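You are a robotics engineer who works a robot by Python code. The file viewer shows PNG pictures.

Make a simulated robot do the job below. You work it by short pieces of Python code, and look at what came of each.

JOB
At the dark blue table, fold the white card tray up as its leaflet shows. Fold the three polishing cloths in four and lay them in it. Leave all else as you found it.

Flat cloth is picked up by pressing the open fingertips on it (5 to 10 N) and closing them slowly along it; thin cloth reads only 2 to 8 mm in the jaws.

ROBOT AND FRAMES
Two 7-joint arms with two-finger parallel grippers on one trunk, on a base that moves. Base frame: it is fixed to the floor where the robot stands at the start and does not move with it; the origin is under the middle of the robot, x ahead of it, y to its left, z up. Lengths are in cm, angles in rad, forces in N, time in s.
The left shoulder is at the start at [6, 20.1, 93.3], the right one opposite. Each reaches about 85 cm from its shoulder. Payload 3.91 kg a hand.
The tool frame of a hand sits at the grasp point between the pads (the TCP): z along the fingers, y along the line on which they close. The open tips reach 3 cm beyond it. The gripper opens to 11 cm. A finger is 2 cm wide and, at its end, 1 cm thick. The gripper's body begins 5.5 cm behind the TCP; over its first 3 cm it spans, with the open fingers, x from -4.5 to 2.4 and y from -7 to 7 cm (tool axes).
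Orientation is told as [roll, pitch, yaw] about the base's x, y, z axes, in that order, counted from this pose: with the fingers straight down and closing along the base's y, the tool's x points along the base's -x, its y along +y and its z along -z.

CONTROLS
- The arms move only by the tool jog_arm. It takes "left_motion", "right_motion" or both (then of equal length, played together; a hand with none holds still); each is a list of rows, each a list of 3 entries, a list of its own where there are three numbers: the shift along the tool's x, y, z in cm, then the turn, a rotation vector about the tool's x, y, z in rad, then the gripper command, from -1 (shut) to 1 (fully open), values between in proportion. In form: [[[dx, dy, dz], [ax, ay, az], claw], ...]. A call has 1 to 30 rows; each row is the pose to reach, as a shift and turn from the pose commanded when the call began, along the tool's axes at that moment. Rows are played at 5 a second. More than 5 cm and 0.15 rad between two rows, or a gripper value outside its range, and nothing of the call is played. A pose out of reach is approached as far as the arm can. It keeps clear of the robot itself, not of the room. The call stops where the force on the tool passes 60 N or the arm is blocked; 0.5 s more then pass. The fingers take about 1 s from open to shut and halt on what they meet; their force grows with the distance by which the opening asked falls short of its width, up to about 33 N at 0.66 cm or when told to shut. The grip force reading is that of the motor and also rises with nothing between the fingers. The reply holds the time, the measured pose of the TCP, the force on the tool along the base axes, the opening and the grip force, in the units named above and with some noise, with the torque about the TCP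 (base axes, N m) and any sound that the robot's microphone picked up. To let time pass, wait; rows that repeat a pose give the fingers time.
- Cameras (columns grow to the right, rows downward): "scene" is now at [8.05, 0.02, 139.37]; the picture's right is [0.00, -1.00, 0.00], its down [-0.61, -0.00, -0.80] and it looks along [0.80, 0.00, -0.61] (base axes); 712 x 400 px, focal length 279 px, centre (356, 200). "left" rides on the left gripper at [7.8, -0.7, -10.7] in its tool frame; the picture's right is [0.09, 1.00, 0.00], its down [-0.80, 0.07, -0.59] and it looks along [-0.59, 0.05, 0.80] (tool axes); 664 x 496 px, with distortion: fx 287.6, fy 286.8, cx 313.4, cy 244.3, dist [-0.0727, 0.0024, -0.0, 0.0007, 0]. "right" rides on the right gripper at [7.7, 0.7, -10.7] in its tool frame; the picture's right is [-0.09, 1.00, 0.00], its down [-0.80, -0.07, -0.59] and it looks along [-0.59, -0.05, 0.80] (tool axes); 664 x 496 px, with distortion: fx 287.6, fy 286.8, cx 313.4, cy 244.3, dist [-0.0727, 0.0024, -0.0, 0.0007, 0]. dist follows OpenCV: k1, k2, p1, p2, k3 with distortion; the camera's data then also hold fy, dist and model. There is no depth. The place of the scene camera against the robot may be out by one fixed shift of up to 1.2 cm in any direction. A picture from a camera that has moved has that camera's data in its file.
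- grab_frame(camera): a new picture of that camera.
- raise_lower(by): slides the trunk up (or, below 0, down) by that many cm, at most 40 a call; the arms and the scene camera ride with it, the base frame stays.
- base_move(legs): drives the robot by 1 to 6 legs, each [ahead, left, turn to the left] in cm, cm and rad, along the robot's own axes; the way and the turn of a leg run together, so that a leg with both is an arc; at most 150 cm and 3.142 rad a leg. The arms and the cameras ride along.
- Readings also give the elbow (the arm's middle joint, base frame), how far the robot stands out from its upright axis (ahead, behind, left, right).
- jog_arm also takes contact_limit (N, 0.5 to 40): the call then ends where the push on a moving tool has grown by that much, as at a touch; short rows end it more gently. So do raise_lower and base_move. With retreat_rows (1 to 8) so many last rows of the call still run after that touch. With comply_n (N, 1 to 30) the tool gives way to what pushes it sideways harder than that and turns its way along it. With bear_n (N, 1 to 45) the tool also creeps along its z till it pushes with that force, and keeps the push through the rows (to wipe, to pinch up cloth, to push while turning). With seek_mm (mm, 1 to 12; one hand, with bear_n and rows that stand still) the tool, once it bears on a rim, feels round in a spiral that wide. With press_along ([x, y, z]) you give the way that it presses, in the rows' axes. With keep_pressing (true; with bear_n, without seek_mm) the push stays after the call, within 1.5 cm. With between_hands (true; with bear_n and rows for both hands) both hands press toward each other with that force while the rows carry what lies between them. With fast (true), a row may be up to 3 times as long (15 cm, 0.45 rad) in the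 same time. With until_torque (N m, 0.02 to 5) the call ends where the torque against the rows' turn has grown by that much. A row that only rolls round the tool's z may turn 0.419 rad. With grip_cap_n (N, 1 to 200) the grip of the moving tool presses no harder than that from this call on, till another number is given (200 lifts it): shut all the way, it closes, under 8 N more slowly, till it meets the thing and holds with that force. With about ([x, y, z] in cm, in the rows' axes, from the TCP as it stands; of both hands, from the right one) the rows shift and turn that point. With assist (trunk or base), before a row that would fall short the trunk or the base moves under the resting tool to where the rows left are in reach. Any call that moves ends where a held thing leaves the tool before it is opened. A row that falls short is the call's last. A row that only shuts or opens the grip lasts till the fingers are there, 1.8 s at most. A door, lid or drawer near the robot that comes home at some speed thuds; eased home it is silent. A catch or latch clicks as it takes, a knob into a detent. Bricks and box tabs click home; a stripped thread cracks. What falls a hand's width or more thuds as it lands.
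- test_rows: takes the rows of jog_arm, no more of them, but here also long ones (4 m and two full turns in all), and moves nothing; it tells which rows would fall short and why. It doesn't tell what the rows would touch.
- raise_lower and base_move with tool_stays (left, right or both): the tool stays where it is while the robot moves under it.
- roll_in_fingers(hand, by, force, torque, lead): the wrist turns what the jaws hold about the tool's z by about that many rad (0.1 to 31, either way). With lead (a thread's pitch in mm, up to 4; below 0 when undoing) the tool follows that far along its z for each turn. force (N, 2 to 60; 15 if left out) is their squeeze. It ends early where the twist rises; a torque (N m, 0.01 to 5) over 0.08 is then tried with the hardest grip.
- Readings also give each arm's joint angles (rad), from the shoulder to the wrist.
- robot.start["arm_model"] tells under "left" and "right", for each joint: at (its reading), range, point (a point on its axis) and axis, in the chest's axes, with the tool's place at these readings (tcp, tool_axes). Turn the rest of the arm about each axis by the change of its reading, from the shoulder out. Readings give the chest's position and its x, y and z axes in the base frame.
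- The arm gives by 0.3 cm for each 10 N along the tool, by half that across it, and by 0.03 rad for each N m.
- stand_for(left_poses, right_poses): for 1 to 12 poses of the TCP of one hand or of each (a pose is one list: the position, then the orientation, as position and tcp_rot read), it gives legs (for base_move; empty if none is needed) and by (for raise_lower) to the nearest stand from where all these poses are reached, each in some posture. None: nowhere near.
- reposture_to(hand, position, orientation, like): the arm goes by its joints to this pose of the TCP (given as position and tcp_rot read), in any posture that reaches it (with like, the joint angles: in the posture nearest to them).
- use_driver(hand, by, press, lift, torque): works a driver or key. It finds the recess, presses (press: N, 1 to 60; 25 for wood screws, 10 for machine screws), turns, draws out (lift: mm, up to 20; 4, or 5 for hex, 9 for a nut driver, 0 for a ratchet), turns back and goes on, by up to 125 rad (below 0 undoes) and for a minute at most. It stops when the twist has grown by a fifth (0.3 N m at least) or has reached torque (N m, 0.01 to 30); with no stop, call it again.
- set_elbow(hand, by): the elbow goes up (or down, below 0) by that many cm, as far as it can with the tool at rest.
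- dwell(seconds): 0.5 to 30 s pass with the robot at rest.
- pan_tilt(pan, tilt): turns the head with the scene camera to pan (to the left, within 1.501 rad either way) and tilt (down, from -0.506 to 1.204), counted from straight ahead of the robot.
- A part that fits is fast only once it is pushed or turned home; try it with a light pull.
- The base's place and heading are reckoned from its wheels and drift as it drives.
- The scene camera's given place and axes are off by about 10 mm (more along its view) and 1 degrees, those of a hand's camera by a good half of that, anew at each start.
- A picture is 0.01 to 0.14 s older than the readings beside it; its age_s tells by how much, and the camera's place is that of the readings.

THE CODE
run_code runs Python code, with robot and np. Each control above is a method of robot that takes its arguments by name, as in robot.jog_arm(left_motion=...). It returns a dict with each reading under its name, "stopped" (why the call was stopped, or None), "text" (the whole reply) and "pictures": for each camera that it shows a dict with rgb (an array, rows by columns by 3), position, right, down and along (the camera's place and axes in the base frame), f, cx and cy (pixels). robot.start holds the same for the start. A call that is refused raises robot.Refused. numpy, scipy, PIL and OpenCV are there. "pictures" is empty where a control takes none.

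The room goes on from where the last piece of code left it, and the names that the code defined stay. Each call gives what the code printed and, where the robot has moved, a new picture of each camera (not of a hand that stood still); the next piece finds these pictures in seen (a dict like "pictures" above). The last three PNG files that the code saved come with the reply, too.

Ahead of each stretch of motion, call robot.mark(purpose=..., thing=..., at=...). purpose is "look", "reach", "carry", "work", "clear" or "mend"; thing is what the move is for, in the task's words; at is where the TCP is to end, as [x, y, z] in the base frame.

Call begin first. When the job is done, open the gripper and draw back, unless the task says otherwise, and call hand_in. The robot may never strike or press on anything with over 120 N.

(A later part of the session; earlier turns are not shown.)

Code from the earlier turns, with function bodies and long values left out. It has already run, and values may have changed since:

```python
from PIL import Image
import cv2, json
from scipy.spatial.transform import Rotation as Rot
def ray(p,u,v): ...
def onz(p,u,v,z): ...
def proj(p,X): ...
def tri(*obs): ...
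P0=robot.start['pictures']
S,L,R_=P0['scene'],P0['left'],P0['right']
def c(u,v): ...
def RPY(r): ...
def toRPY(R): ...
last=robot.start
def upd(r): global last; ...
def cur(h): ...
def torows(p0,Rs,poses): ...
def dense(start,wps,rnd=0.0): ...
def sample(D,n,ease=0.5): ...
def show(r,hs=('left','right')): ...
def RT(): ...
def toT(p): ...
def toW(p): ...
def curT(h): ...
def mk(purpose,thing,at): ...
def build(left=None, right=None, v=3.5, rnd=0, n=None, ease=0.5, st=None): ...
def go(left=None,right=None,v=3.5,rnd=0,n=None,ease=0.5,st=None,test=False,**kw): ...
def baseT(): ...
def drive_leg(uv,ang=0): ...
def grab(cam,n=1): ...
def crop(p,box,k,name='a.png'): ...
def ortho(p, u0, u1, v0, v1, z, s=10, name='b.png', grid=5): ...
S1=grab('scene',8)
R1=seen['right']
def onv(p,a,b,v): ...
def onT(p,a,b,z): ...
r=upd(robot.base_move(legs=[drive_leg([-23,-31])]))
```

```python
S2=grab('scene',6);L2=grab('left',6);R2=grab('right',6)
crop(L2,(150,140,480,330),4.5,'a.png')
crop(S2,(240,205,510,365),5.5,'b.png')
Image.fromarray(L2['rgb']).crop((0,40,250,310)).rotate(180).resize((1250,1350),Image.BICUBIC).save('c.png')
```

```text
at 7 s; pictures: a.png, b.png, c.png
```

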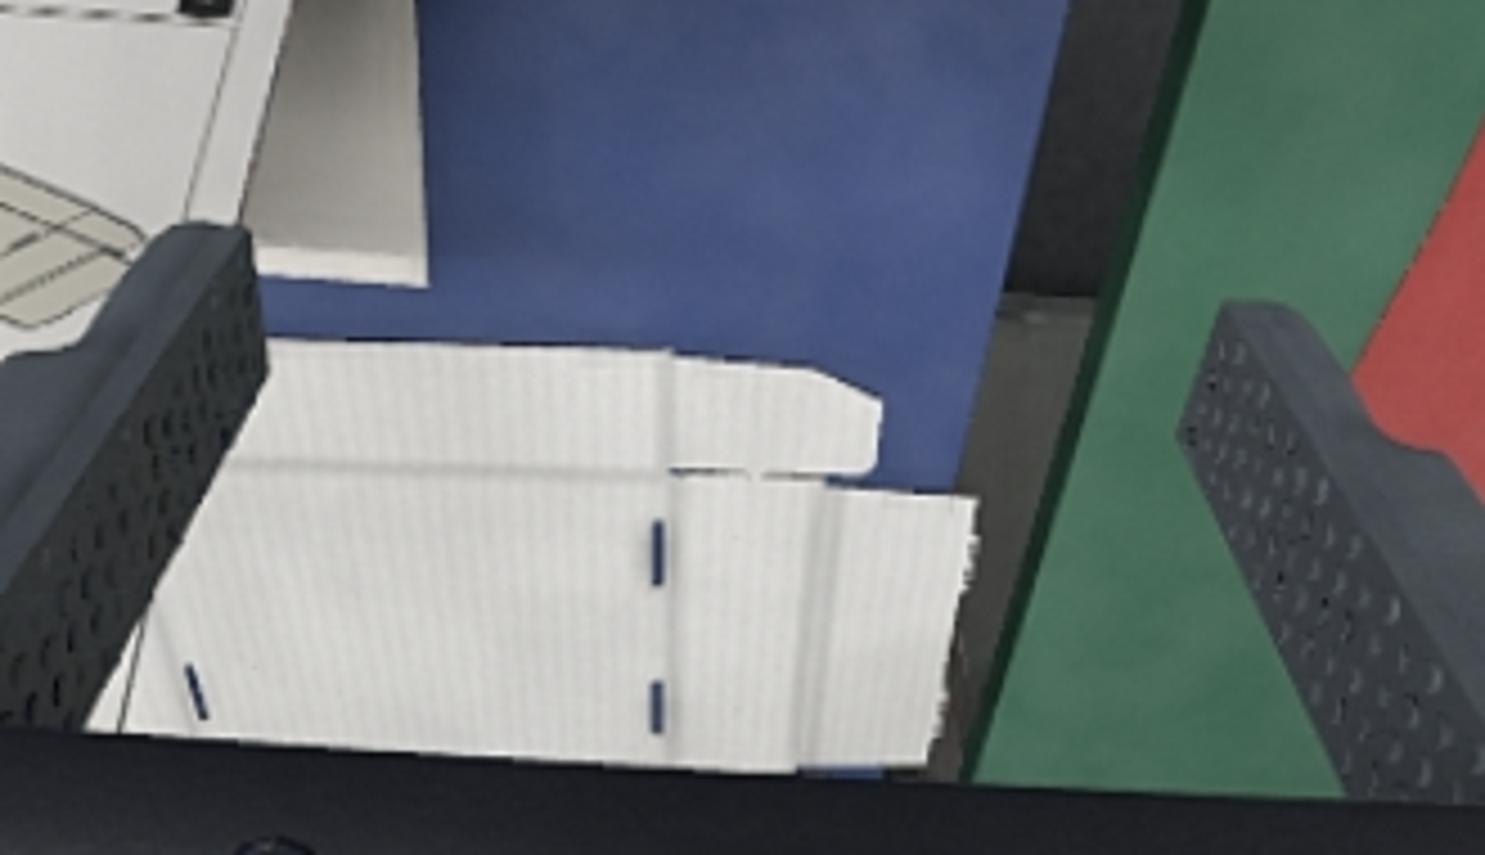

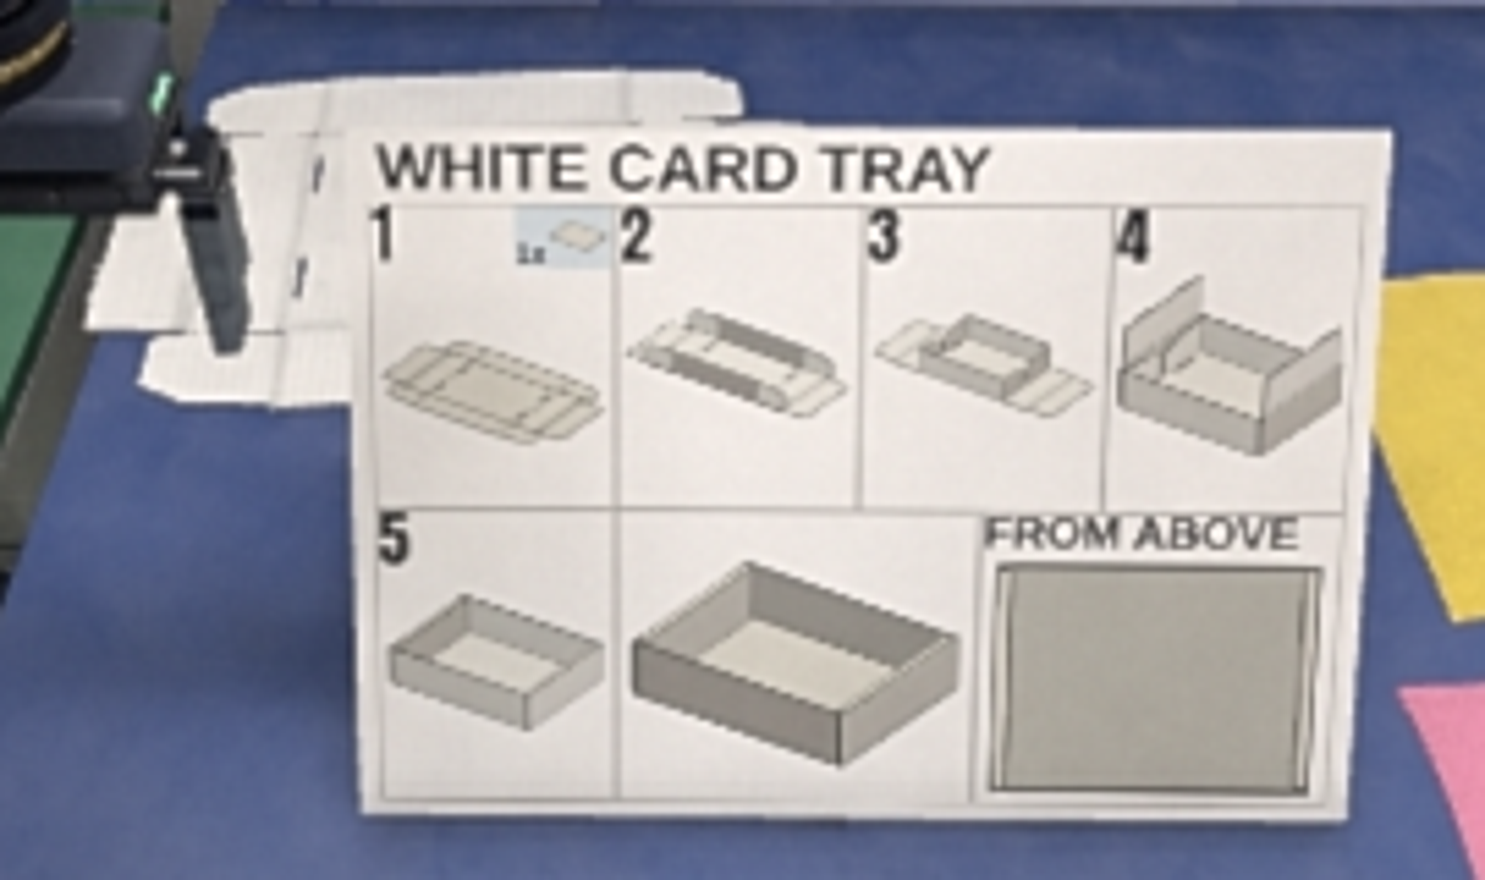

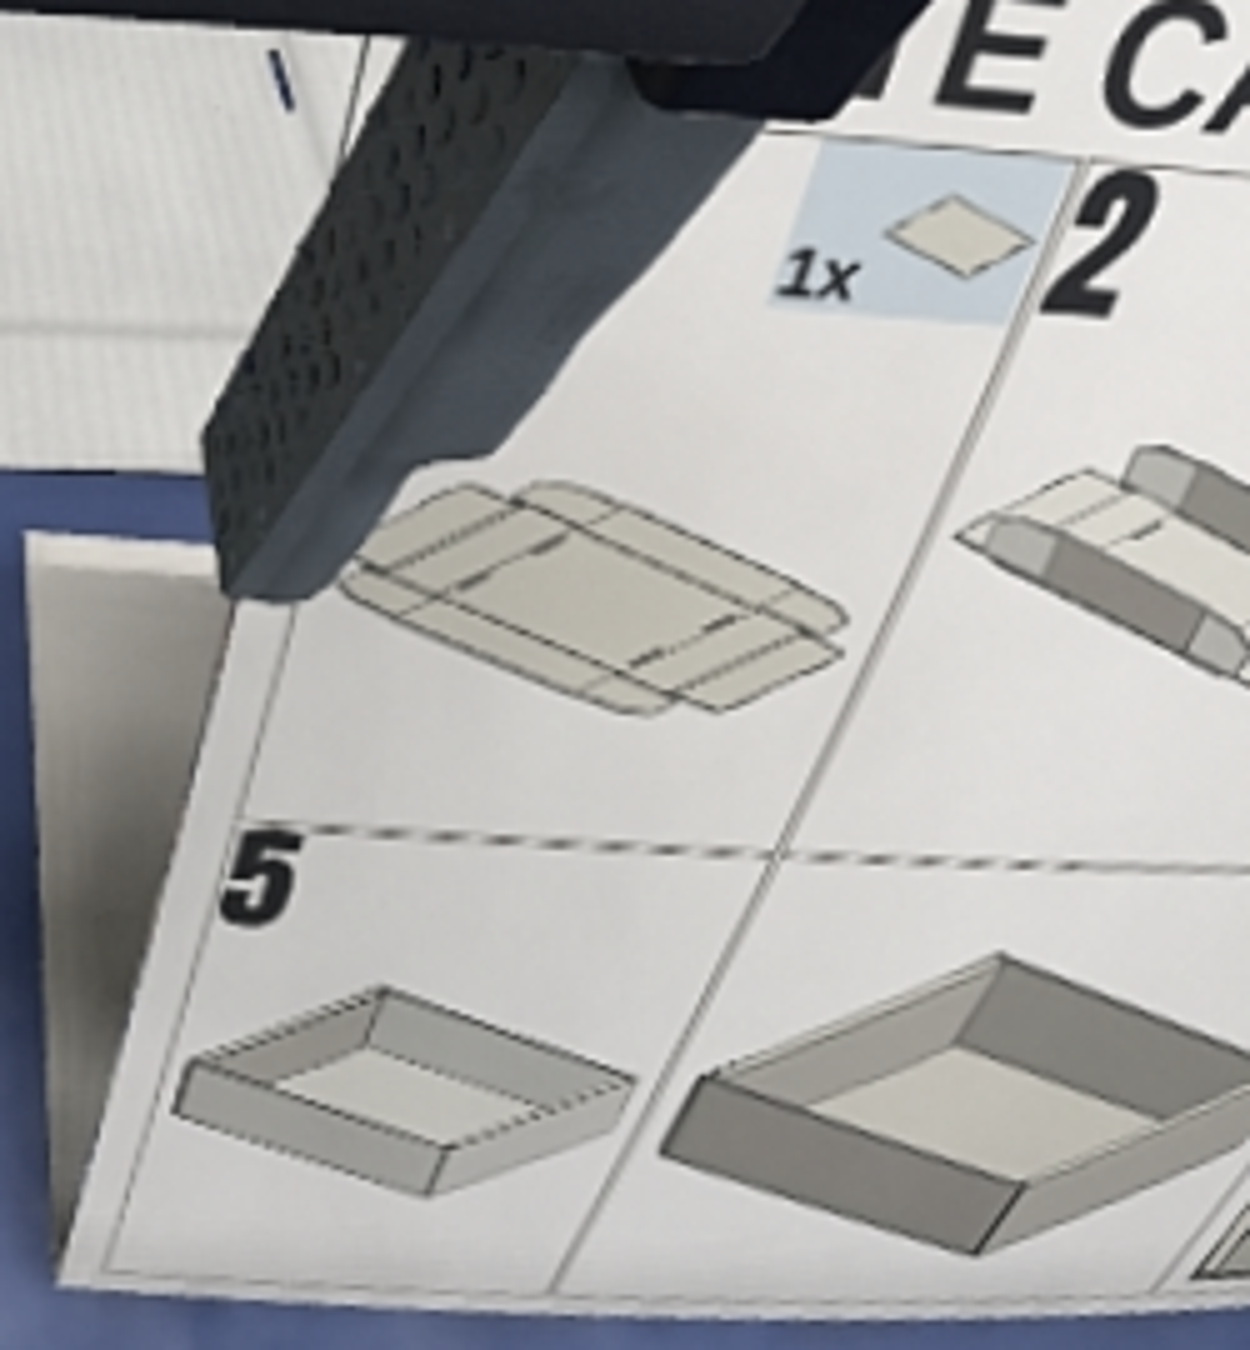

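```python
views=dict(S1=S1,L0=P0['left'],R0=P0['right'],R1=R1,S2=S2,L2=L2,R2=R2)
obs={
'b_lfFL':dict(S1=(387.7,253.9),S2=(305.1,352.3),L2=(237.9,52.9),R2=(619,143),L0=(70,248)),
'b_lfFR':dict(S1=(516.1,224.6),S2=(484.4,353.8),R2=(361,154)),
'b_lfBL':dict(S1=(366.5,210.9),L2=(244.8,203.5)),
'x_lfTL':dict(S1=(373.2,143.5),S2=(302.3,228)),
'x_lfTR':dict(S1=(510.5,125.5),S2=(492.8,228.3)),
'b_pinkBL':dict(S1=(516,211),S2=(494,329),R2=(332,190)),
'b_pinkBR':dict(S2=(578,331),R2=(213,200)),
'b_pinkFL':dict(R0=(68,308),R2=(325,45)),
'b_pinkFR':dict(R0=(7,329),R2=(172,65)),
'b_yelFR':dict(S1=(567,194),S2=(584,318),R2=(197,217)),
'b_yelFL':dict(S2=(504,317),R2=(312,210)),
'b_yelBR':dict(S1=(525,164.5),S2=(545,256),R2=(225,297)),
'b_tealBL':dict(S1=(579,195),S2=(600,326),R2=(179,208)),
'b_tealFR':dict(R1=(43,346),R2=(20,90)),
'b_flapFL':dict(S1=(303.8,209),S2=(255,264.5),L2=(367,250)),
'b_FL':dict(S1=(334,331),L0=(135,56),R0=(467,164),R1=(625,168)),
'g_FR':dict(S1=(315,336),L0=(180,43),R0=(503,151),R1=(645,157)),
'g_beBR':dict(S1=(269.5,268),L0=(326,234),S2=(181,334),L2=(492,125),R0=(564,264)),
'g_beBL':dict(S1=(189,281),L0=(495,217),S2=(109,329),L2=(609,153)),
'g_beFR':dict(S1=(266,342),L0=(303,32),R0=(593,138)),
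'g_beFL':dict(S1=(163,362),L0=(544,10)),
'g_redFR':dict(S1=(265,256),L0=(340,261),S2=(196,315),L2=(485,157),R0=(564,284)),
'g_redFL':dict(S1=(188,271),L0=(496,238),S2=(114,315),L2=(599,176)),
'g_redBL':dict(S2=(158,257),L2=(533,273)),
'g_grFR':dict(S1=(165,278),L0=(541,229),S2=(92,317),L2=(628,178)),
'g_grBR':dict(S1=(184,227),S2=(142,259),L2=(556,273)),
}
tiles=[]
for n,o in obs.items():
    for k,(a,b) in o.items():
        im=views[k]['rgb'];M=np.array([[1/6,0,a-10],[0,1/6,b-10]])
        t=cv2.warpAffine(im,M,(120,120),flags=cv2.INTER_CUBIC|cv2.WARP_INVERSE_MAP).copy()
        cv2.circle(t,(60,60),2,(255,0,0),-1);cv2.putText(t,n[2:]+' '+k,(1,11),0,0.42,(255,255,0),1);tiles.append(t)
while len(tiles)%12: tiles.append(np.zeros((120,120,3),np.uint8))
Image.fromarray(np.vstack([np.hstack(tiles[i:i+12]) for i in range(0,len(tiles),12)])).save('a.png')
from scipy.optimize import least_squares
def adj(p,c):
    A=np.stack([p['right'],p['down'],p['along']],1);q=dict(p)
    q['position']=np.array(p['position'])+A@c[:3];B=A@Rot.from_rotvec(c[3:6]).as_matrix()
    q['right'],q['down'],q['along']=B.T;return q
names=list(obs);X0=np.array([tri(*[(views[k],*uv) for k,uv in obs[n].items()])[0] for n in names])
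def res(x,ret=False):
    cal=dict(S=x[0:6],L=x[6:12],R=x[12:18]);od=x[18:21];zb,zg=x[21:23];X=x[23:].reshape(-1,3);out=[];inf=[]
    V={k:adj(p,cal[k[0]]) for k,p in views.items()}
    for n,P in zip(names,X):
        for k,uv in obs[n].items():
            Q=P if k[1]=='2' else Rot.from_euler('z',od[2]).apply(P)+[od[0],od[1],0]
            e=proj(V[k],Q)[0]-uv;out+=list(e/0.7);inf.append((n,k,e))
        if n[0]!='x': out.append((P[2]-(zb if n[0]=='b' else zg)-(0 if n[2:] in('FL','FR') else 0.2))/0.1)
    out+=list(x[0:3]/0.7)+list(x[3:6]/0.012)+list(x[6:9]/0.35)+list(x[9:12]/0.007)+list(x[12:15]/0.35)+list(x[15:18]/0.007)+list(od/[0.7,0.7,0.01])
    return inf if ret else np.array(out)
sol=least_squares(res,np.r_[np.zeros(21),79.5,79.5,X0.ravel()],loss='soft_l1')
x=sol.x;print('S',x[:6],'L',x[6:12],'R',x[12:18],'od',x[18:21],'z',x[21:23])
for n,k,e in res(x,True):
    if np.linalg.norm(e)>1.5: print(n,k,e)
for n,P in zip(names,x[23:].reshape(-1,3)): print(n,toT(P))
```

```text
S [-0.025 -0.935  0.72  -0.003 -0.005  0.006] L [0.068 0.052 0.374 0.001 0.003 0.001] R [-0.137 -0.288 -1.172  0.002 -0.01  -0.001] od [ 0.079 -0.191  0.003] z [80.355 79.858]
b_lfFL L2 [ 1.849 -0.251]
g_FR R1 [6.155 2.162]
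g_beBR S2 [ 1.295 -0.828]
g_beBR R0 [-1.521  0.77 ]
g_redFR S2 [-8.504  1.344]
b_lfFL [ 17.149 -18.503  80.678]
b_lfFR [ 16.969 -60.751  80.569]
b_lfBL [ 36.47  -18.563  80.559]
x_lfTL [ 32.147 -18.459 106.856]
x_lfTR [ 32.017 -60.864 106.832]
b_pinkBL [ 22.815 -65.474  80.548]
b_pinkBR [ 22.709 -86.053  80.567]
b_pinkFL [  2.028 -65.406  80.592]
b_pinkFR [  2.202 -86.051  80.534]
b_yelFR [ 25.962 -89.88   80.535]
b_yelFL [ 26.243 -69.179  80.557]
b_yelBR [ 46.792 -90.454  80.553]
b_tealBL [ 23.843 -92.583  80.568]
b_tealFR [   1.587 -110.944   80.551]
b_flapFL [43.409  1.313 80.551]
b_FL [ 0.256  0.515 79.899]
g_FR [ 0.272  4.713 79.596]
g_beBR [21.729 13.702 80.062]
g_beBL [22.979 33.527 80.111]
g_beFR [ 1.755 15.034 80.075]
g_beFL [ 3.032 34.866 80.105]
g_redFR [26.287 14.615 80.05 ]
g_redFL [26.489 34.367 80.044]
g_redBL [46.459 34.2   80.061]
g_grFR [26.023 39.938 80.054]
g_grBR [45.938 39.014 80.067]
at 7 s; pictures: a.png
```

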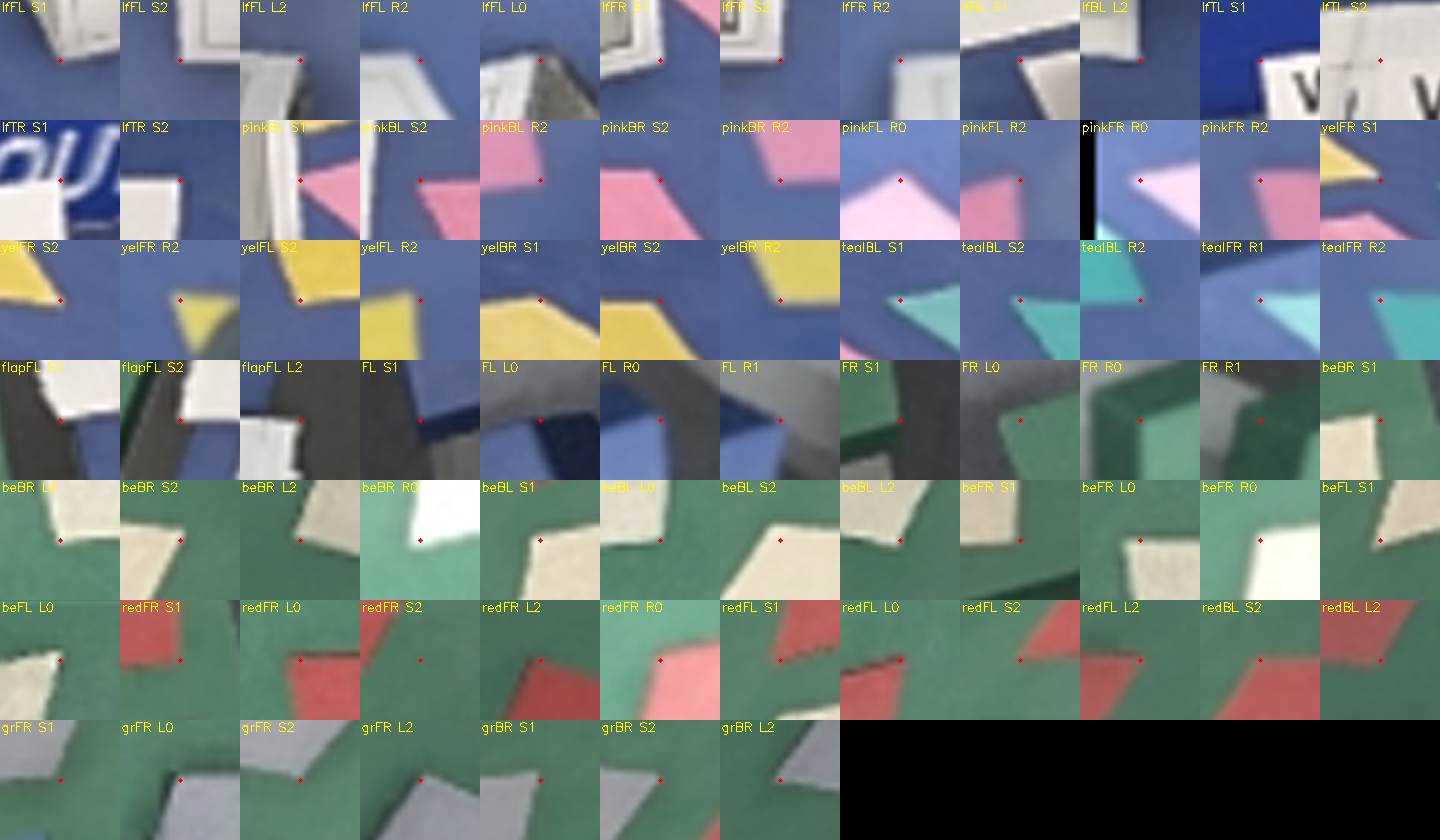

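```python
CAL=dict(scene=x[:6].copy(),left=x[6:12].copy(),right=x[12:18].copy())
ortho(adj(L2,CAL['left']),10,72,-45,20,80.5,20,'a.png');
ortho(adj(S2,CAL['scene']),10,78,-50,20,80.5,18,'b.png');
ortho(adj(S1,CAL['scene']),30,78,-40,20,80.5,20,'c.png');
```

```text
at 7 s; pictures: a.png, b.png, c.png
```

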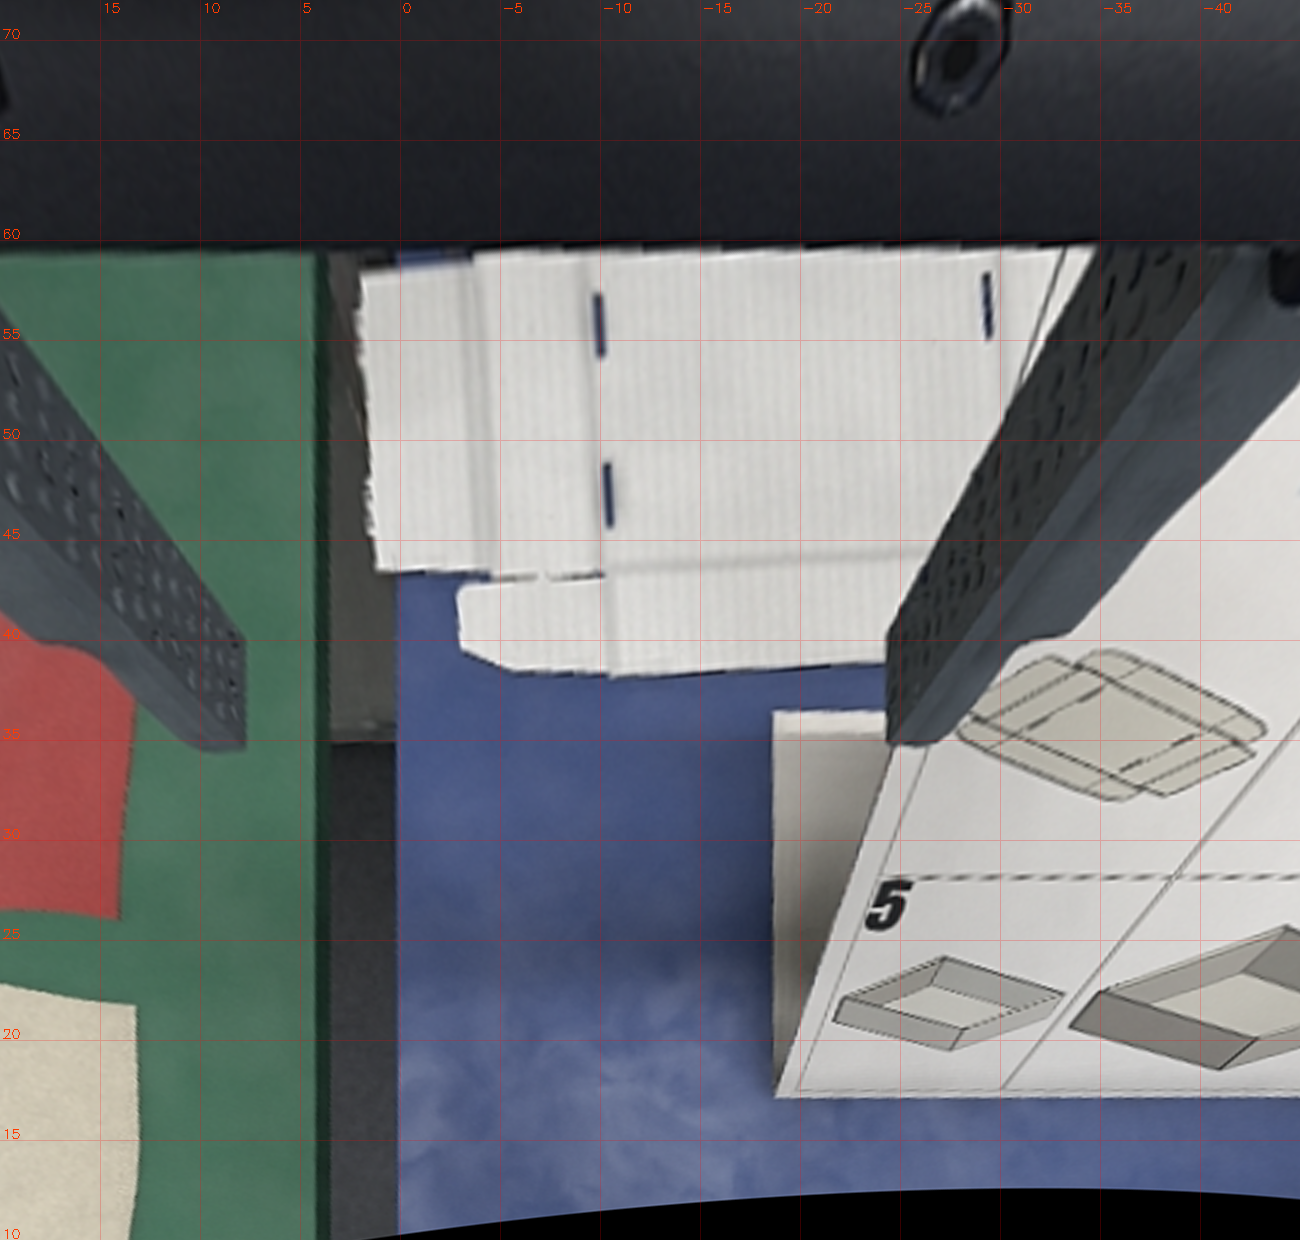

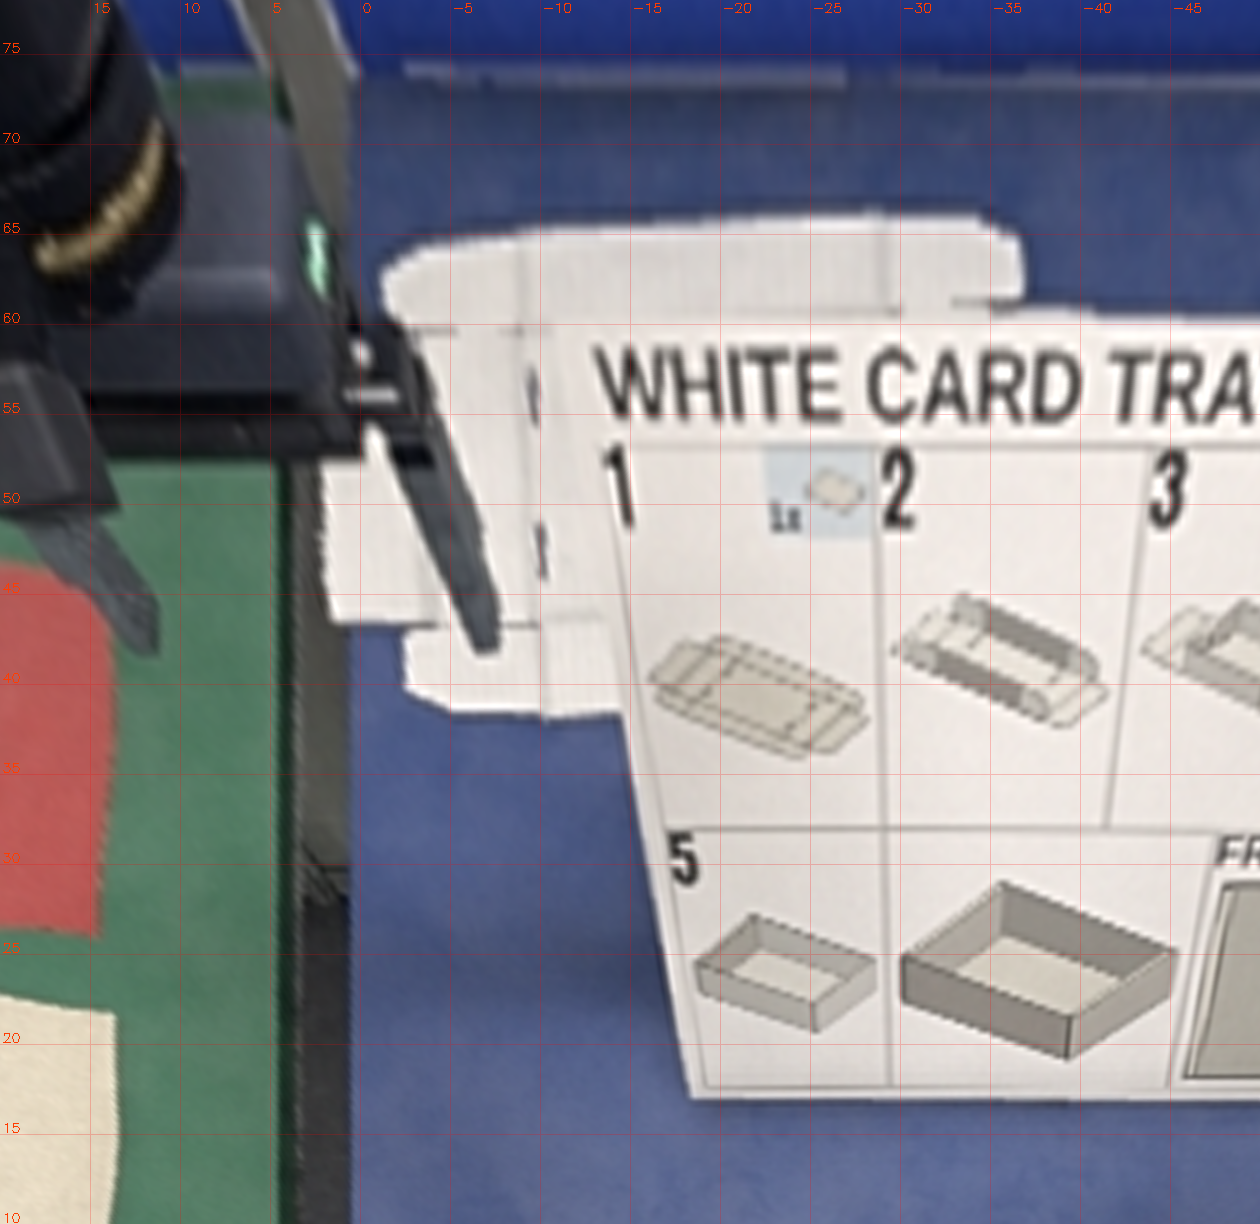

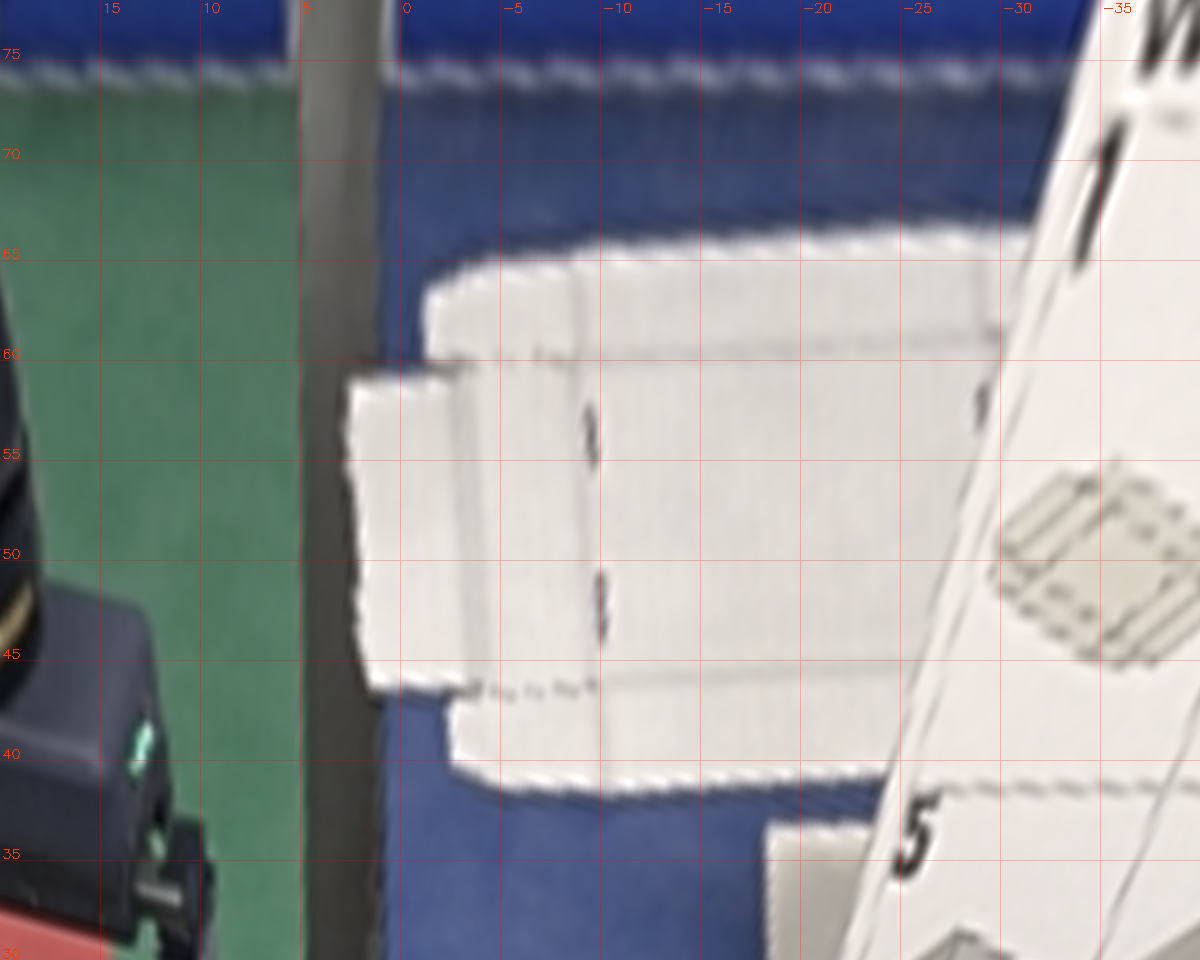

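```python
D_=np.pi/180
def Rh(yaw,tilt=0,roll=0): return RPY([roll*D_,-tilt*D_,yaw*D_])
def G(gap): return -1+2*gap/11
ZT=80.0
def nm(phi): 
    a=phi*D_;return np.array([-np.sin(a),np.cos(a)]),np.array([-np.cos(a),-np.sin(a)])
def slide_pose(c,phi,tilt,z,a0=3,b0=5):
    n,m=nm(phi);R=Rh(-60+phi-3.2,tilt)
    tip=np.r_[c+a0*n+b0*m,z]
    return tip-R@np.array([np.sign(tilt)*min(1,abs(tilt)/5),0,3.0]),R
c0=np.array([52.1,-19.9])
p,R=slide_pose(c0,3.2,25,ZT+2.5)
print(p,p-20.5*R[:,2])
w=[([37,-5,101],Rh(-35,14),G(8.5)),(p+[0,2,5],R,G(7)),(p,R,G(7))]
go(left=w,rnd=4,test=True)
AM=robot.start['arm_model']
def fk(h,q,st=None):
    st=st or last;m=AM[h];Rm=np.eye(3);t=np.zeros(3);pts=[];ax=[]
    for i in range(7):
        p_=np.array(m['point'][i]);a=np.array(m['axis'][i]);a=a/np.linalg.norm(a)
        pts.append(Rm@p_+t);ax.append(Rm@a)
        Ri=Rot.from_rotvec(a*(q[i]-m['at'][i])).as_matrix()
        t=t+Rm@(p_-Ri@p_);Rm=Rm@Ri
    C=np.array(st['chest axes']).T;o=np.array(st['chest position'])
    TAx=np.array(m['tool_axes']).T
    return toT(o+C@(Rm@np.array(m['tcp'])+t)),RT().T@C@Rm@TAx,[toT(o+C@a) for a in pts]
print(fk('left',last['left_joint angles'])[:2],curT('left'))
```

```text
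[ 46.76  -16.871  85.642] [ 42.428  -9.368 104.221]
every row is in reach
(array([ 22.649,  -9.877, 107.78 ]), array([[-1.   , -0.008,  0.001],
       [-0.008,  1.   ,  0.002],
       [-0.002,  0.002, -1.   ]])) (array([ 22.776,  -9.929, 107.74 ]), array([[-1.   , -0.005, -0.   ],
       [-0.005,  1.   ,  0.002],
       [ 0.   ,  0.002, -1.   ]]))
at 7 s; pictures: scene
```

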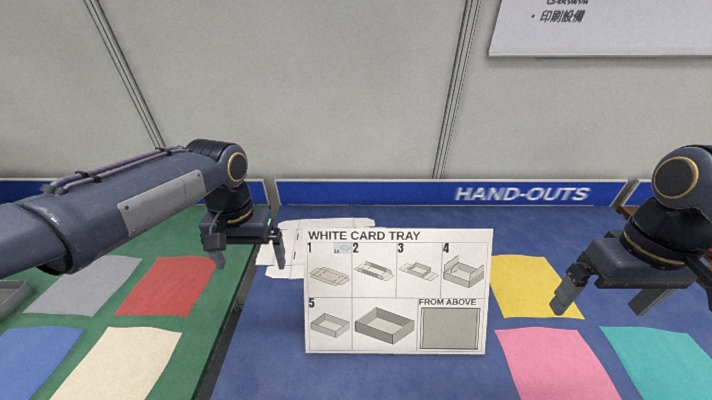

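```python
mk('reach','white card tray blank',p)
r=go(left=w,rnd=4)
print(toT(r['left_elbow']),fk('left',r['left_joint angles'])[2][5])
```

```text
t 11.3 stopped: None
  left T [ 46.68  -16.871  85.84 ] rpyT [ 0.    -0.436 -1.043] F [0.123 0.069 0.3  ] gap 6.91 0.0 q [0.124, 1.15, 0.279, 0.852, -0.262, 0.953, -0.991]
  > left joints allow a turn about the tool's z of: [2.269, -4.363]
[ 13.516  -2.538 115.   ] [ 42.183  -9.352 104.536]
at 11 s; pictures: scene, left
```

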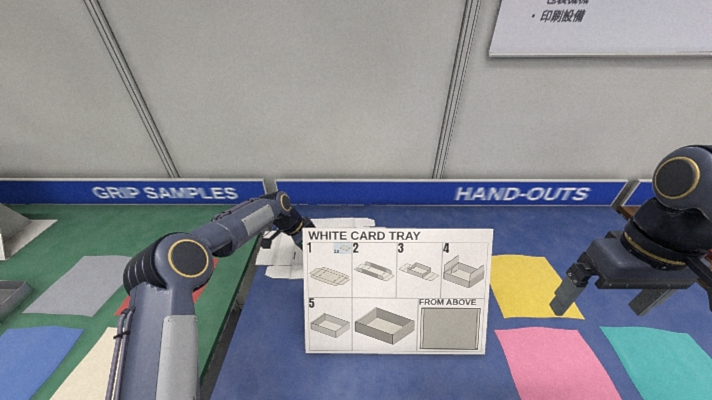

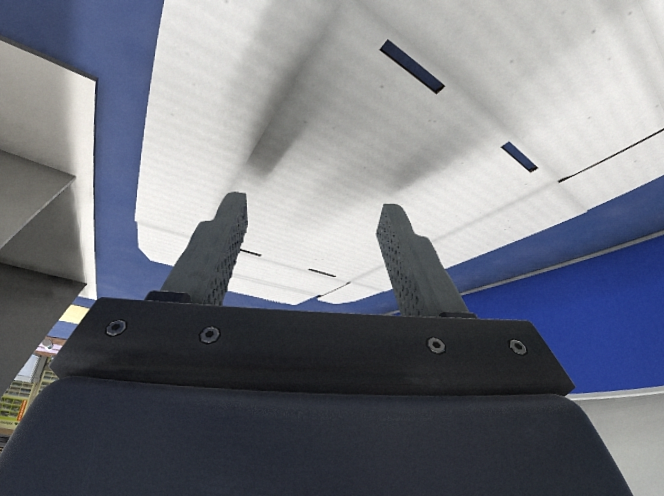

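```python
L3=grab('left',3)
p,R=slide_pose(c0,3.2,25,ZT-0.8)
mk('reach','white card tray blank',p)
r=go(left=[(p,R,G(7))],n=9,ease=0,contact_limit=3)
pp,RR=curT('left');print('tip z',(pp+RR@[1,0,3])[2],(pp+RR@[-1,0,3])[2])
r=upd(robot.dwell(seconds=0.5)) if False else r
L4=grab('left',3)
ortho(adj(L4,CAL['left']),32,68,-45,5,80.3,25,'a.png');
```

```text
t 13.3 stopped: stopped in row 8 (left hand): the force on the tool changed by as much as was asked; the commanded pose now lies on the row's line, as far along as the tool got
  left T [ 46.769 -16.885  83.46 ] rpyT [ 0.    -0.435 -1.043] F [-0.096  0.027  0.5  ] gap 6.91 0.0 q [0.134, 1.192, 0.276, 0.845, -0.265, 0.92, -1.005]
  > left joints allow a turn about the tool's z of: [2.094, -4.363]
  > stopped in row 8 (left hand): the force on the tool changed by as much as was asked; the commanded pose now lies on the row's line, as far along as the tool got
tip z 80.31797947173534 81.16080027446863
at 13 s; pictures: scene, left, a.png
```

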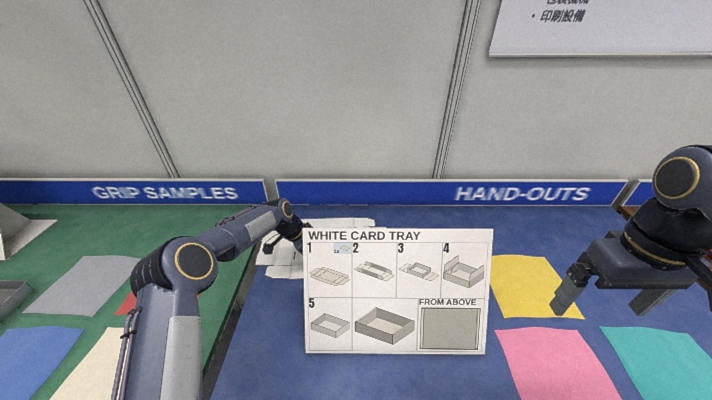

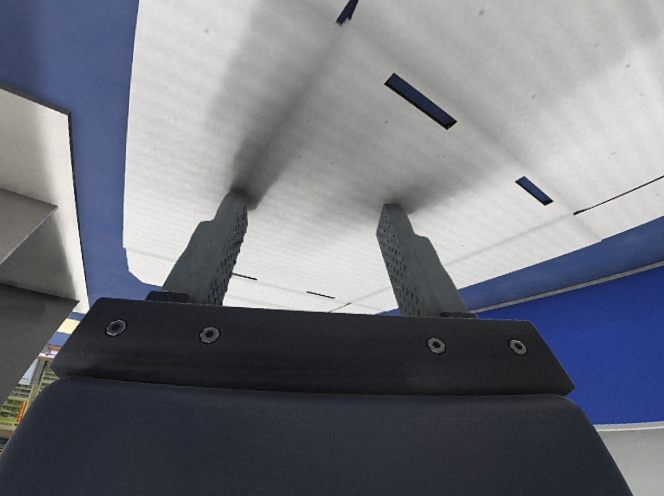

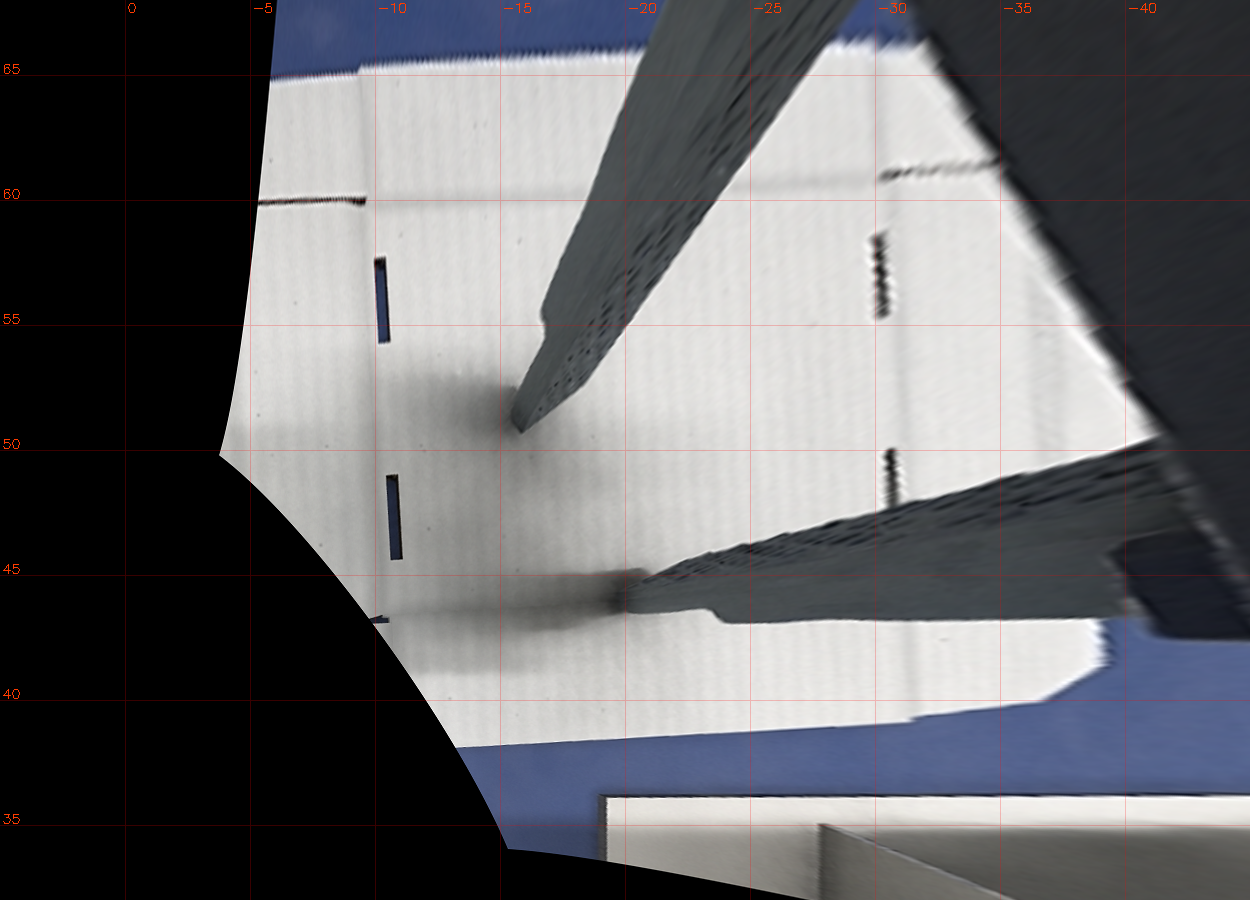

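```python
C1=np.array([36.4,-18.7]);C2=np.array([17.1,-18.7])
def turn1(phi):
    n,m=nm(phi);n0,m0=nm(3.2)
    d0=-(c0-C1)@m0;l0=-(c0-C1)@n0
    f=min(1,(phi-3.2)/35)
    c=C1-(d0+(14.9-d0)*f)*m-(l0+(4-l0)*f)*n
    tilt=25*max(0,1-(phi-3.2)/75)
    return slide_pose(c,phi,tilt,80.25),c
w=[(*turn1(a)[0],G(7)) for a in np.linspace(8,35,6)]
go(left=w,n=10,test=True)
mk('carry','white card tray blank',w[-1][0])
Rs=curT('left')[1]
r=go(left=w,n=10,bear_n=6,press_along=list(Rs.T@[0,0,-1.]),keep_pressing=True)
print(w[-1][0],turn1(35)[1])
def blank_outline(c,phi):
    n,m=nm(phi)
    q=[(0,13.5),(10.3,13.5),(15.5,13.2),(17.7,11.9),(17.7,8.5),(10.3,8.3),(16,8.2),(16,7.6),(21.5,7.6),(21.5,0)]
    q=q+[(a,-b) for a,b in q[::-1]];q=q+[(-a,b) for a,b in q[::-1]]
    return np.array([c+a*n+b*m for a,b in q])
def draw(p,lines,name='a.png',k=2,col=(255,0,0)):
    im=cv2.resize(p['rgb'],None,fx=k,fy=k,interpolation=cv2.INTER_CUBIC)
    for ln in lines:
        ln=np.array(ln,float);P=np.concatenate([np.linspace(a,b,12) for a,b in zip(ln[:-1],ln[1:])]);X=toW(P)
        ok=((X-p['position'])@p['along']>0.45*np.linalg.norm(X-p['position'],axis=1))
        q=(proj(p,X)+0.5)*k-0.5
        for i in range(len(q)-1):
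            if ok[i] and ok[i+1]: cv2.line(im,tuple(np.round(q[i]*16).astype(int)),tuple(np.round(q[i+1]*16).astype(int)),col,1,cv2.LINE_AA,4)
    if name: Image.fromarray(im).save(name)
    return im
def cg(cam,n=3): return adj(grab(cam,n),CAL[cam])
def z3(a,z): return np.c_[a,np.full(len(a),z)]
draw(cg('left'),[z3(blank_outline(turn1(35)[1],35),80.25)]);
```

```text
every row is in reach
t 15.6 stopped: None
  left T [ 45.29  -13.823  83.47 ] rpyT [ 0.004 -0.262 -0.507] F [ 1.737 -1.213  5.2  ] gap 6.91 0.0 q [-0.014, 1.11, -0.009, 0.97, -0.283, 0.848, -0.38]
  > left joints allow a turn about the tool's z of: [2.967, -3.84]
[ 45.231 -13.765  83.404] [ 50.852 -13.249]
at 16 s; pictures: scene, left, a.png
```

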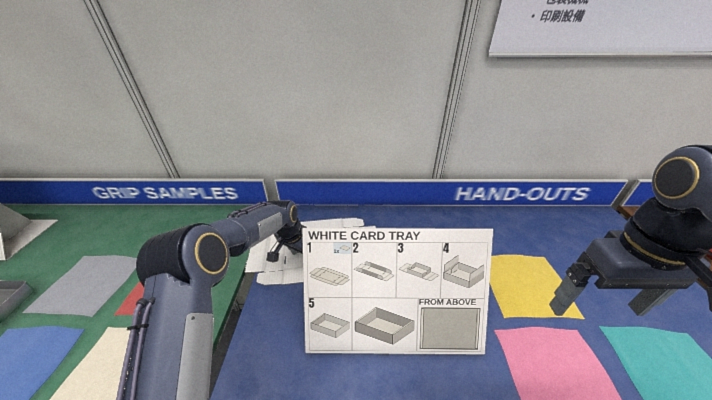

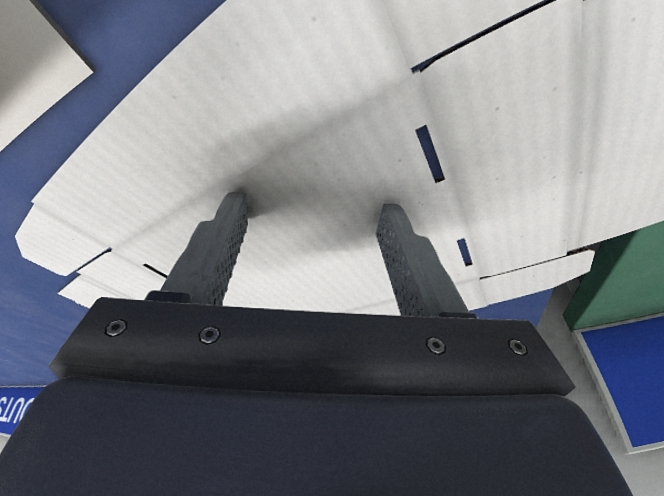

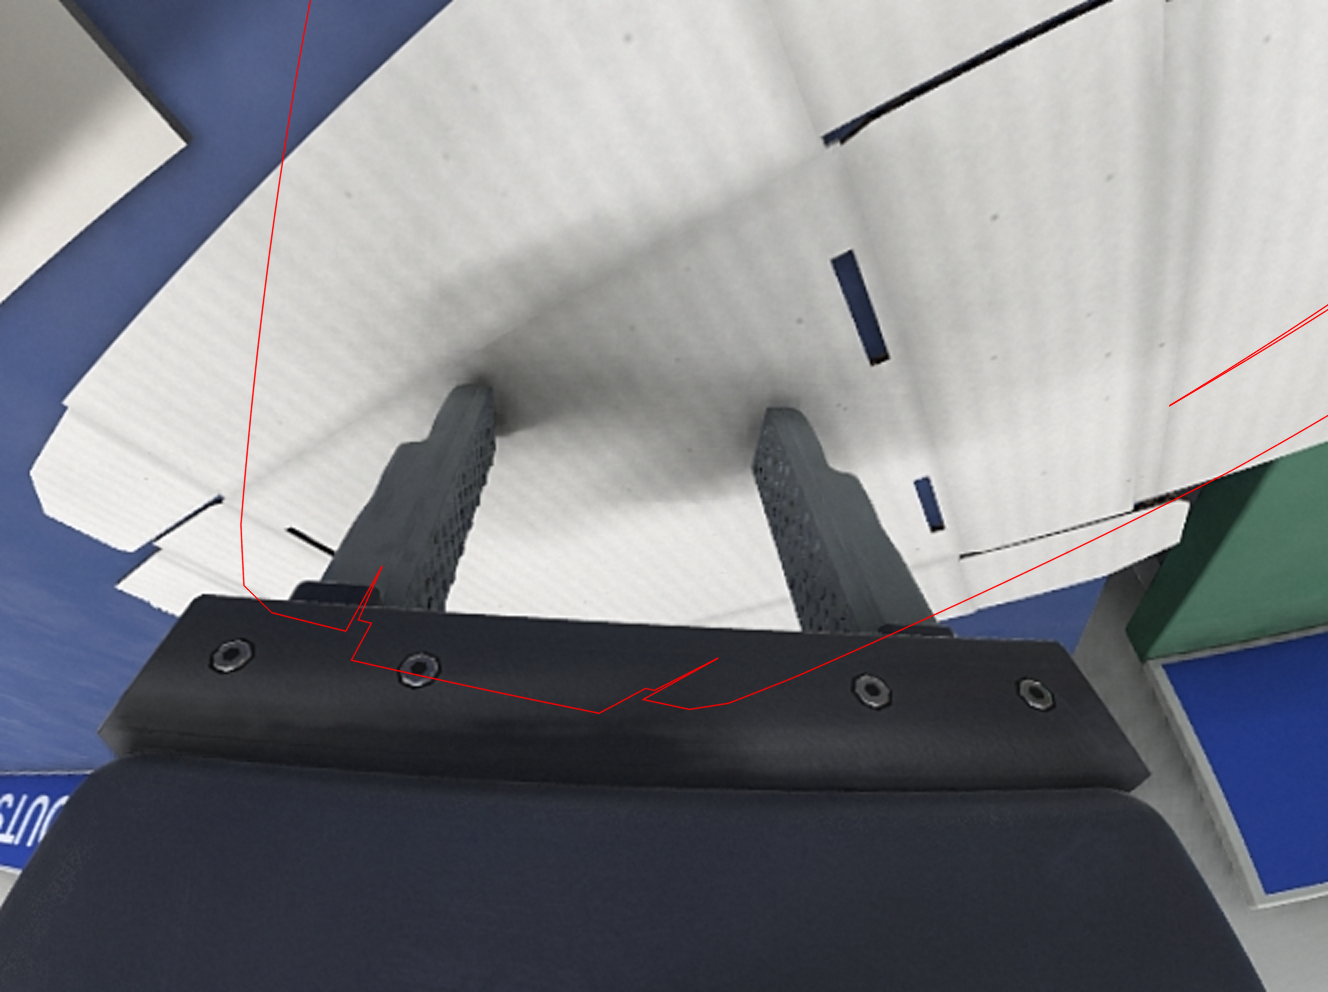

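```python
L5=cg('left');ortho(L5,28,68,-42,12,80.25,25,'a.png');
S5=cg('scene');ortho(S5,28,75,-42,18,80.25,22,'b.png');
Fs=[];Ts=[]
for i in range(6):
    g=robot.grab_frame(camera='left')
    if 'left_wrist_force' in g: Fs.append(g['left_wrist_force']);Ts.append(g['left_wrist_torque'])
print(g.keys());print(r['left_wrist_force'],r['left_wrist_torque'],Fs,Ts)
```

```text
dict_keys(['stopped', 'text', 'taken', 'pictures'])
[2.0, -0.7, 5.2] [0.03, 0.01, -0.14] [] []
at 16 s; pictures: a.png, b.png
```

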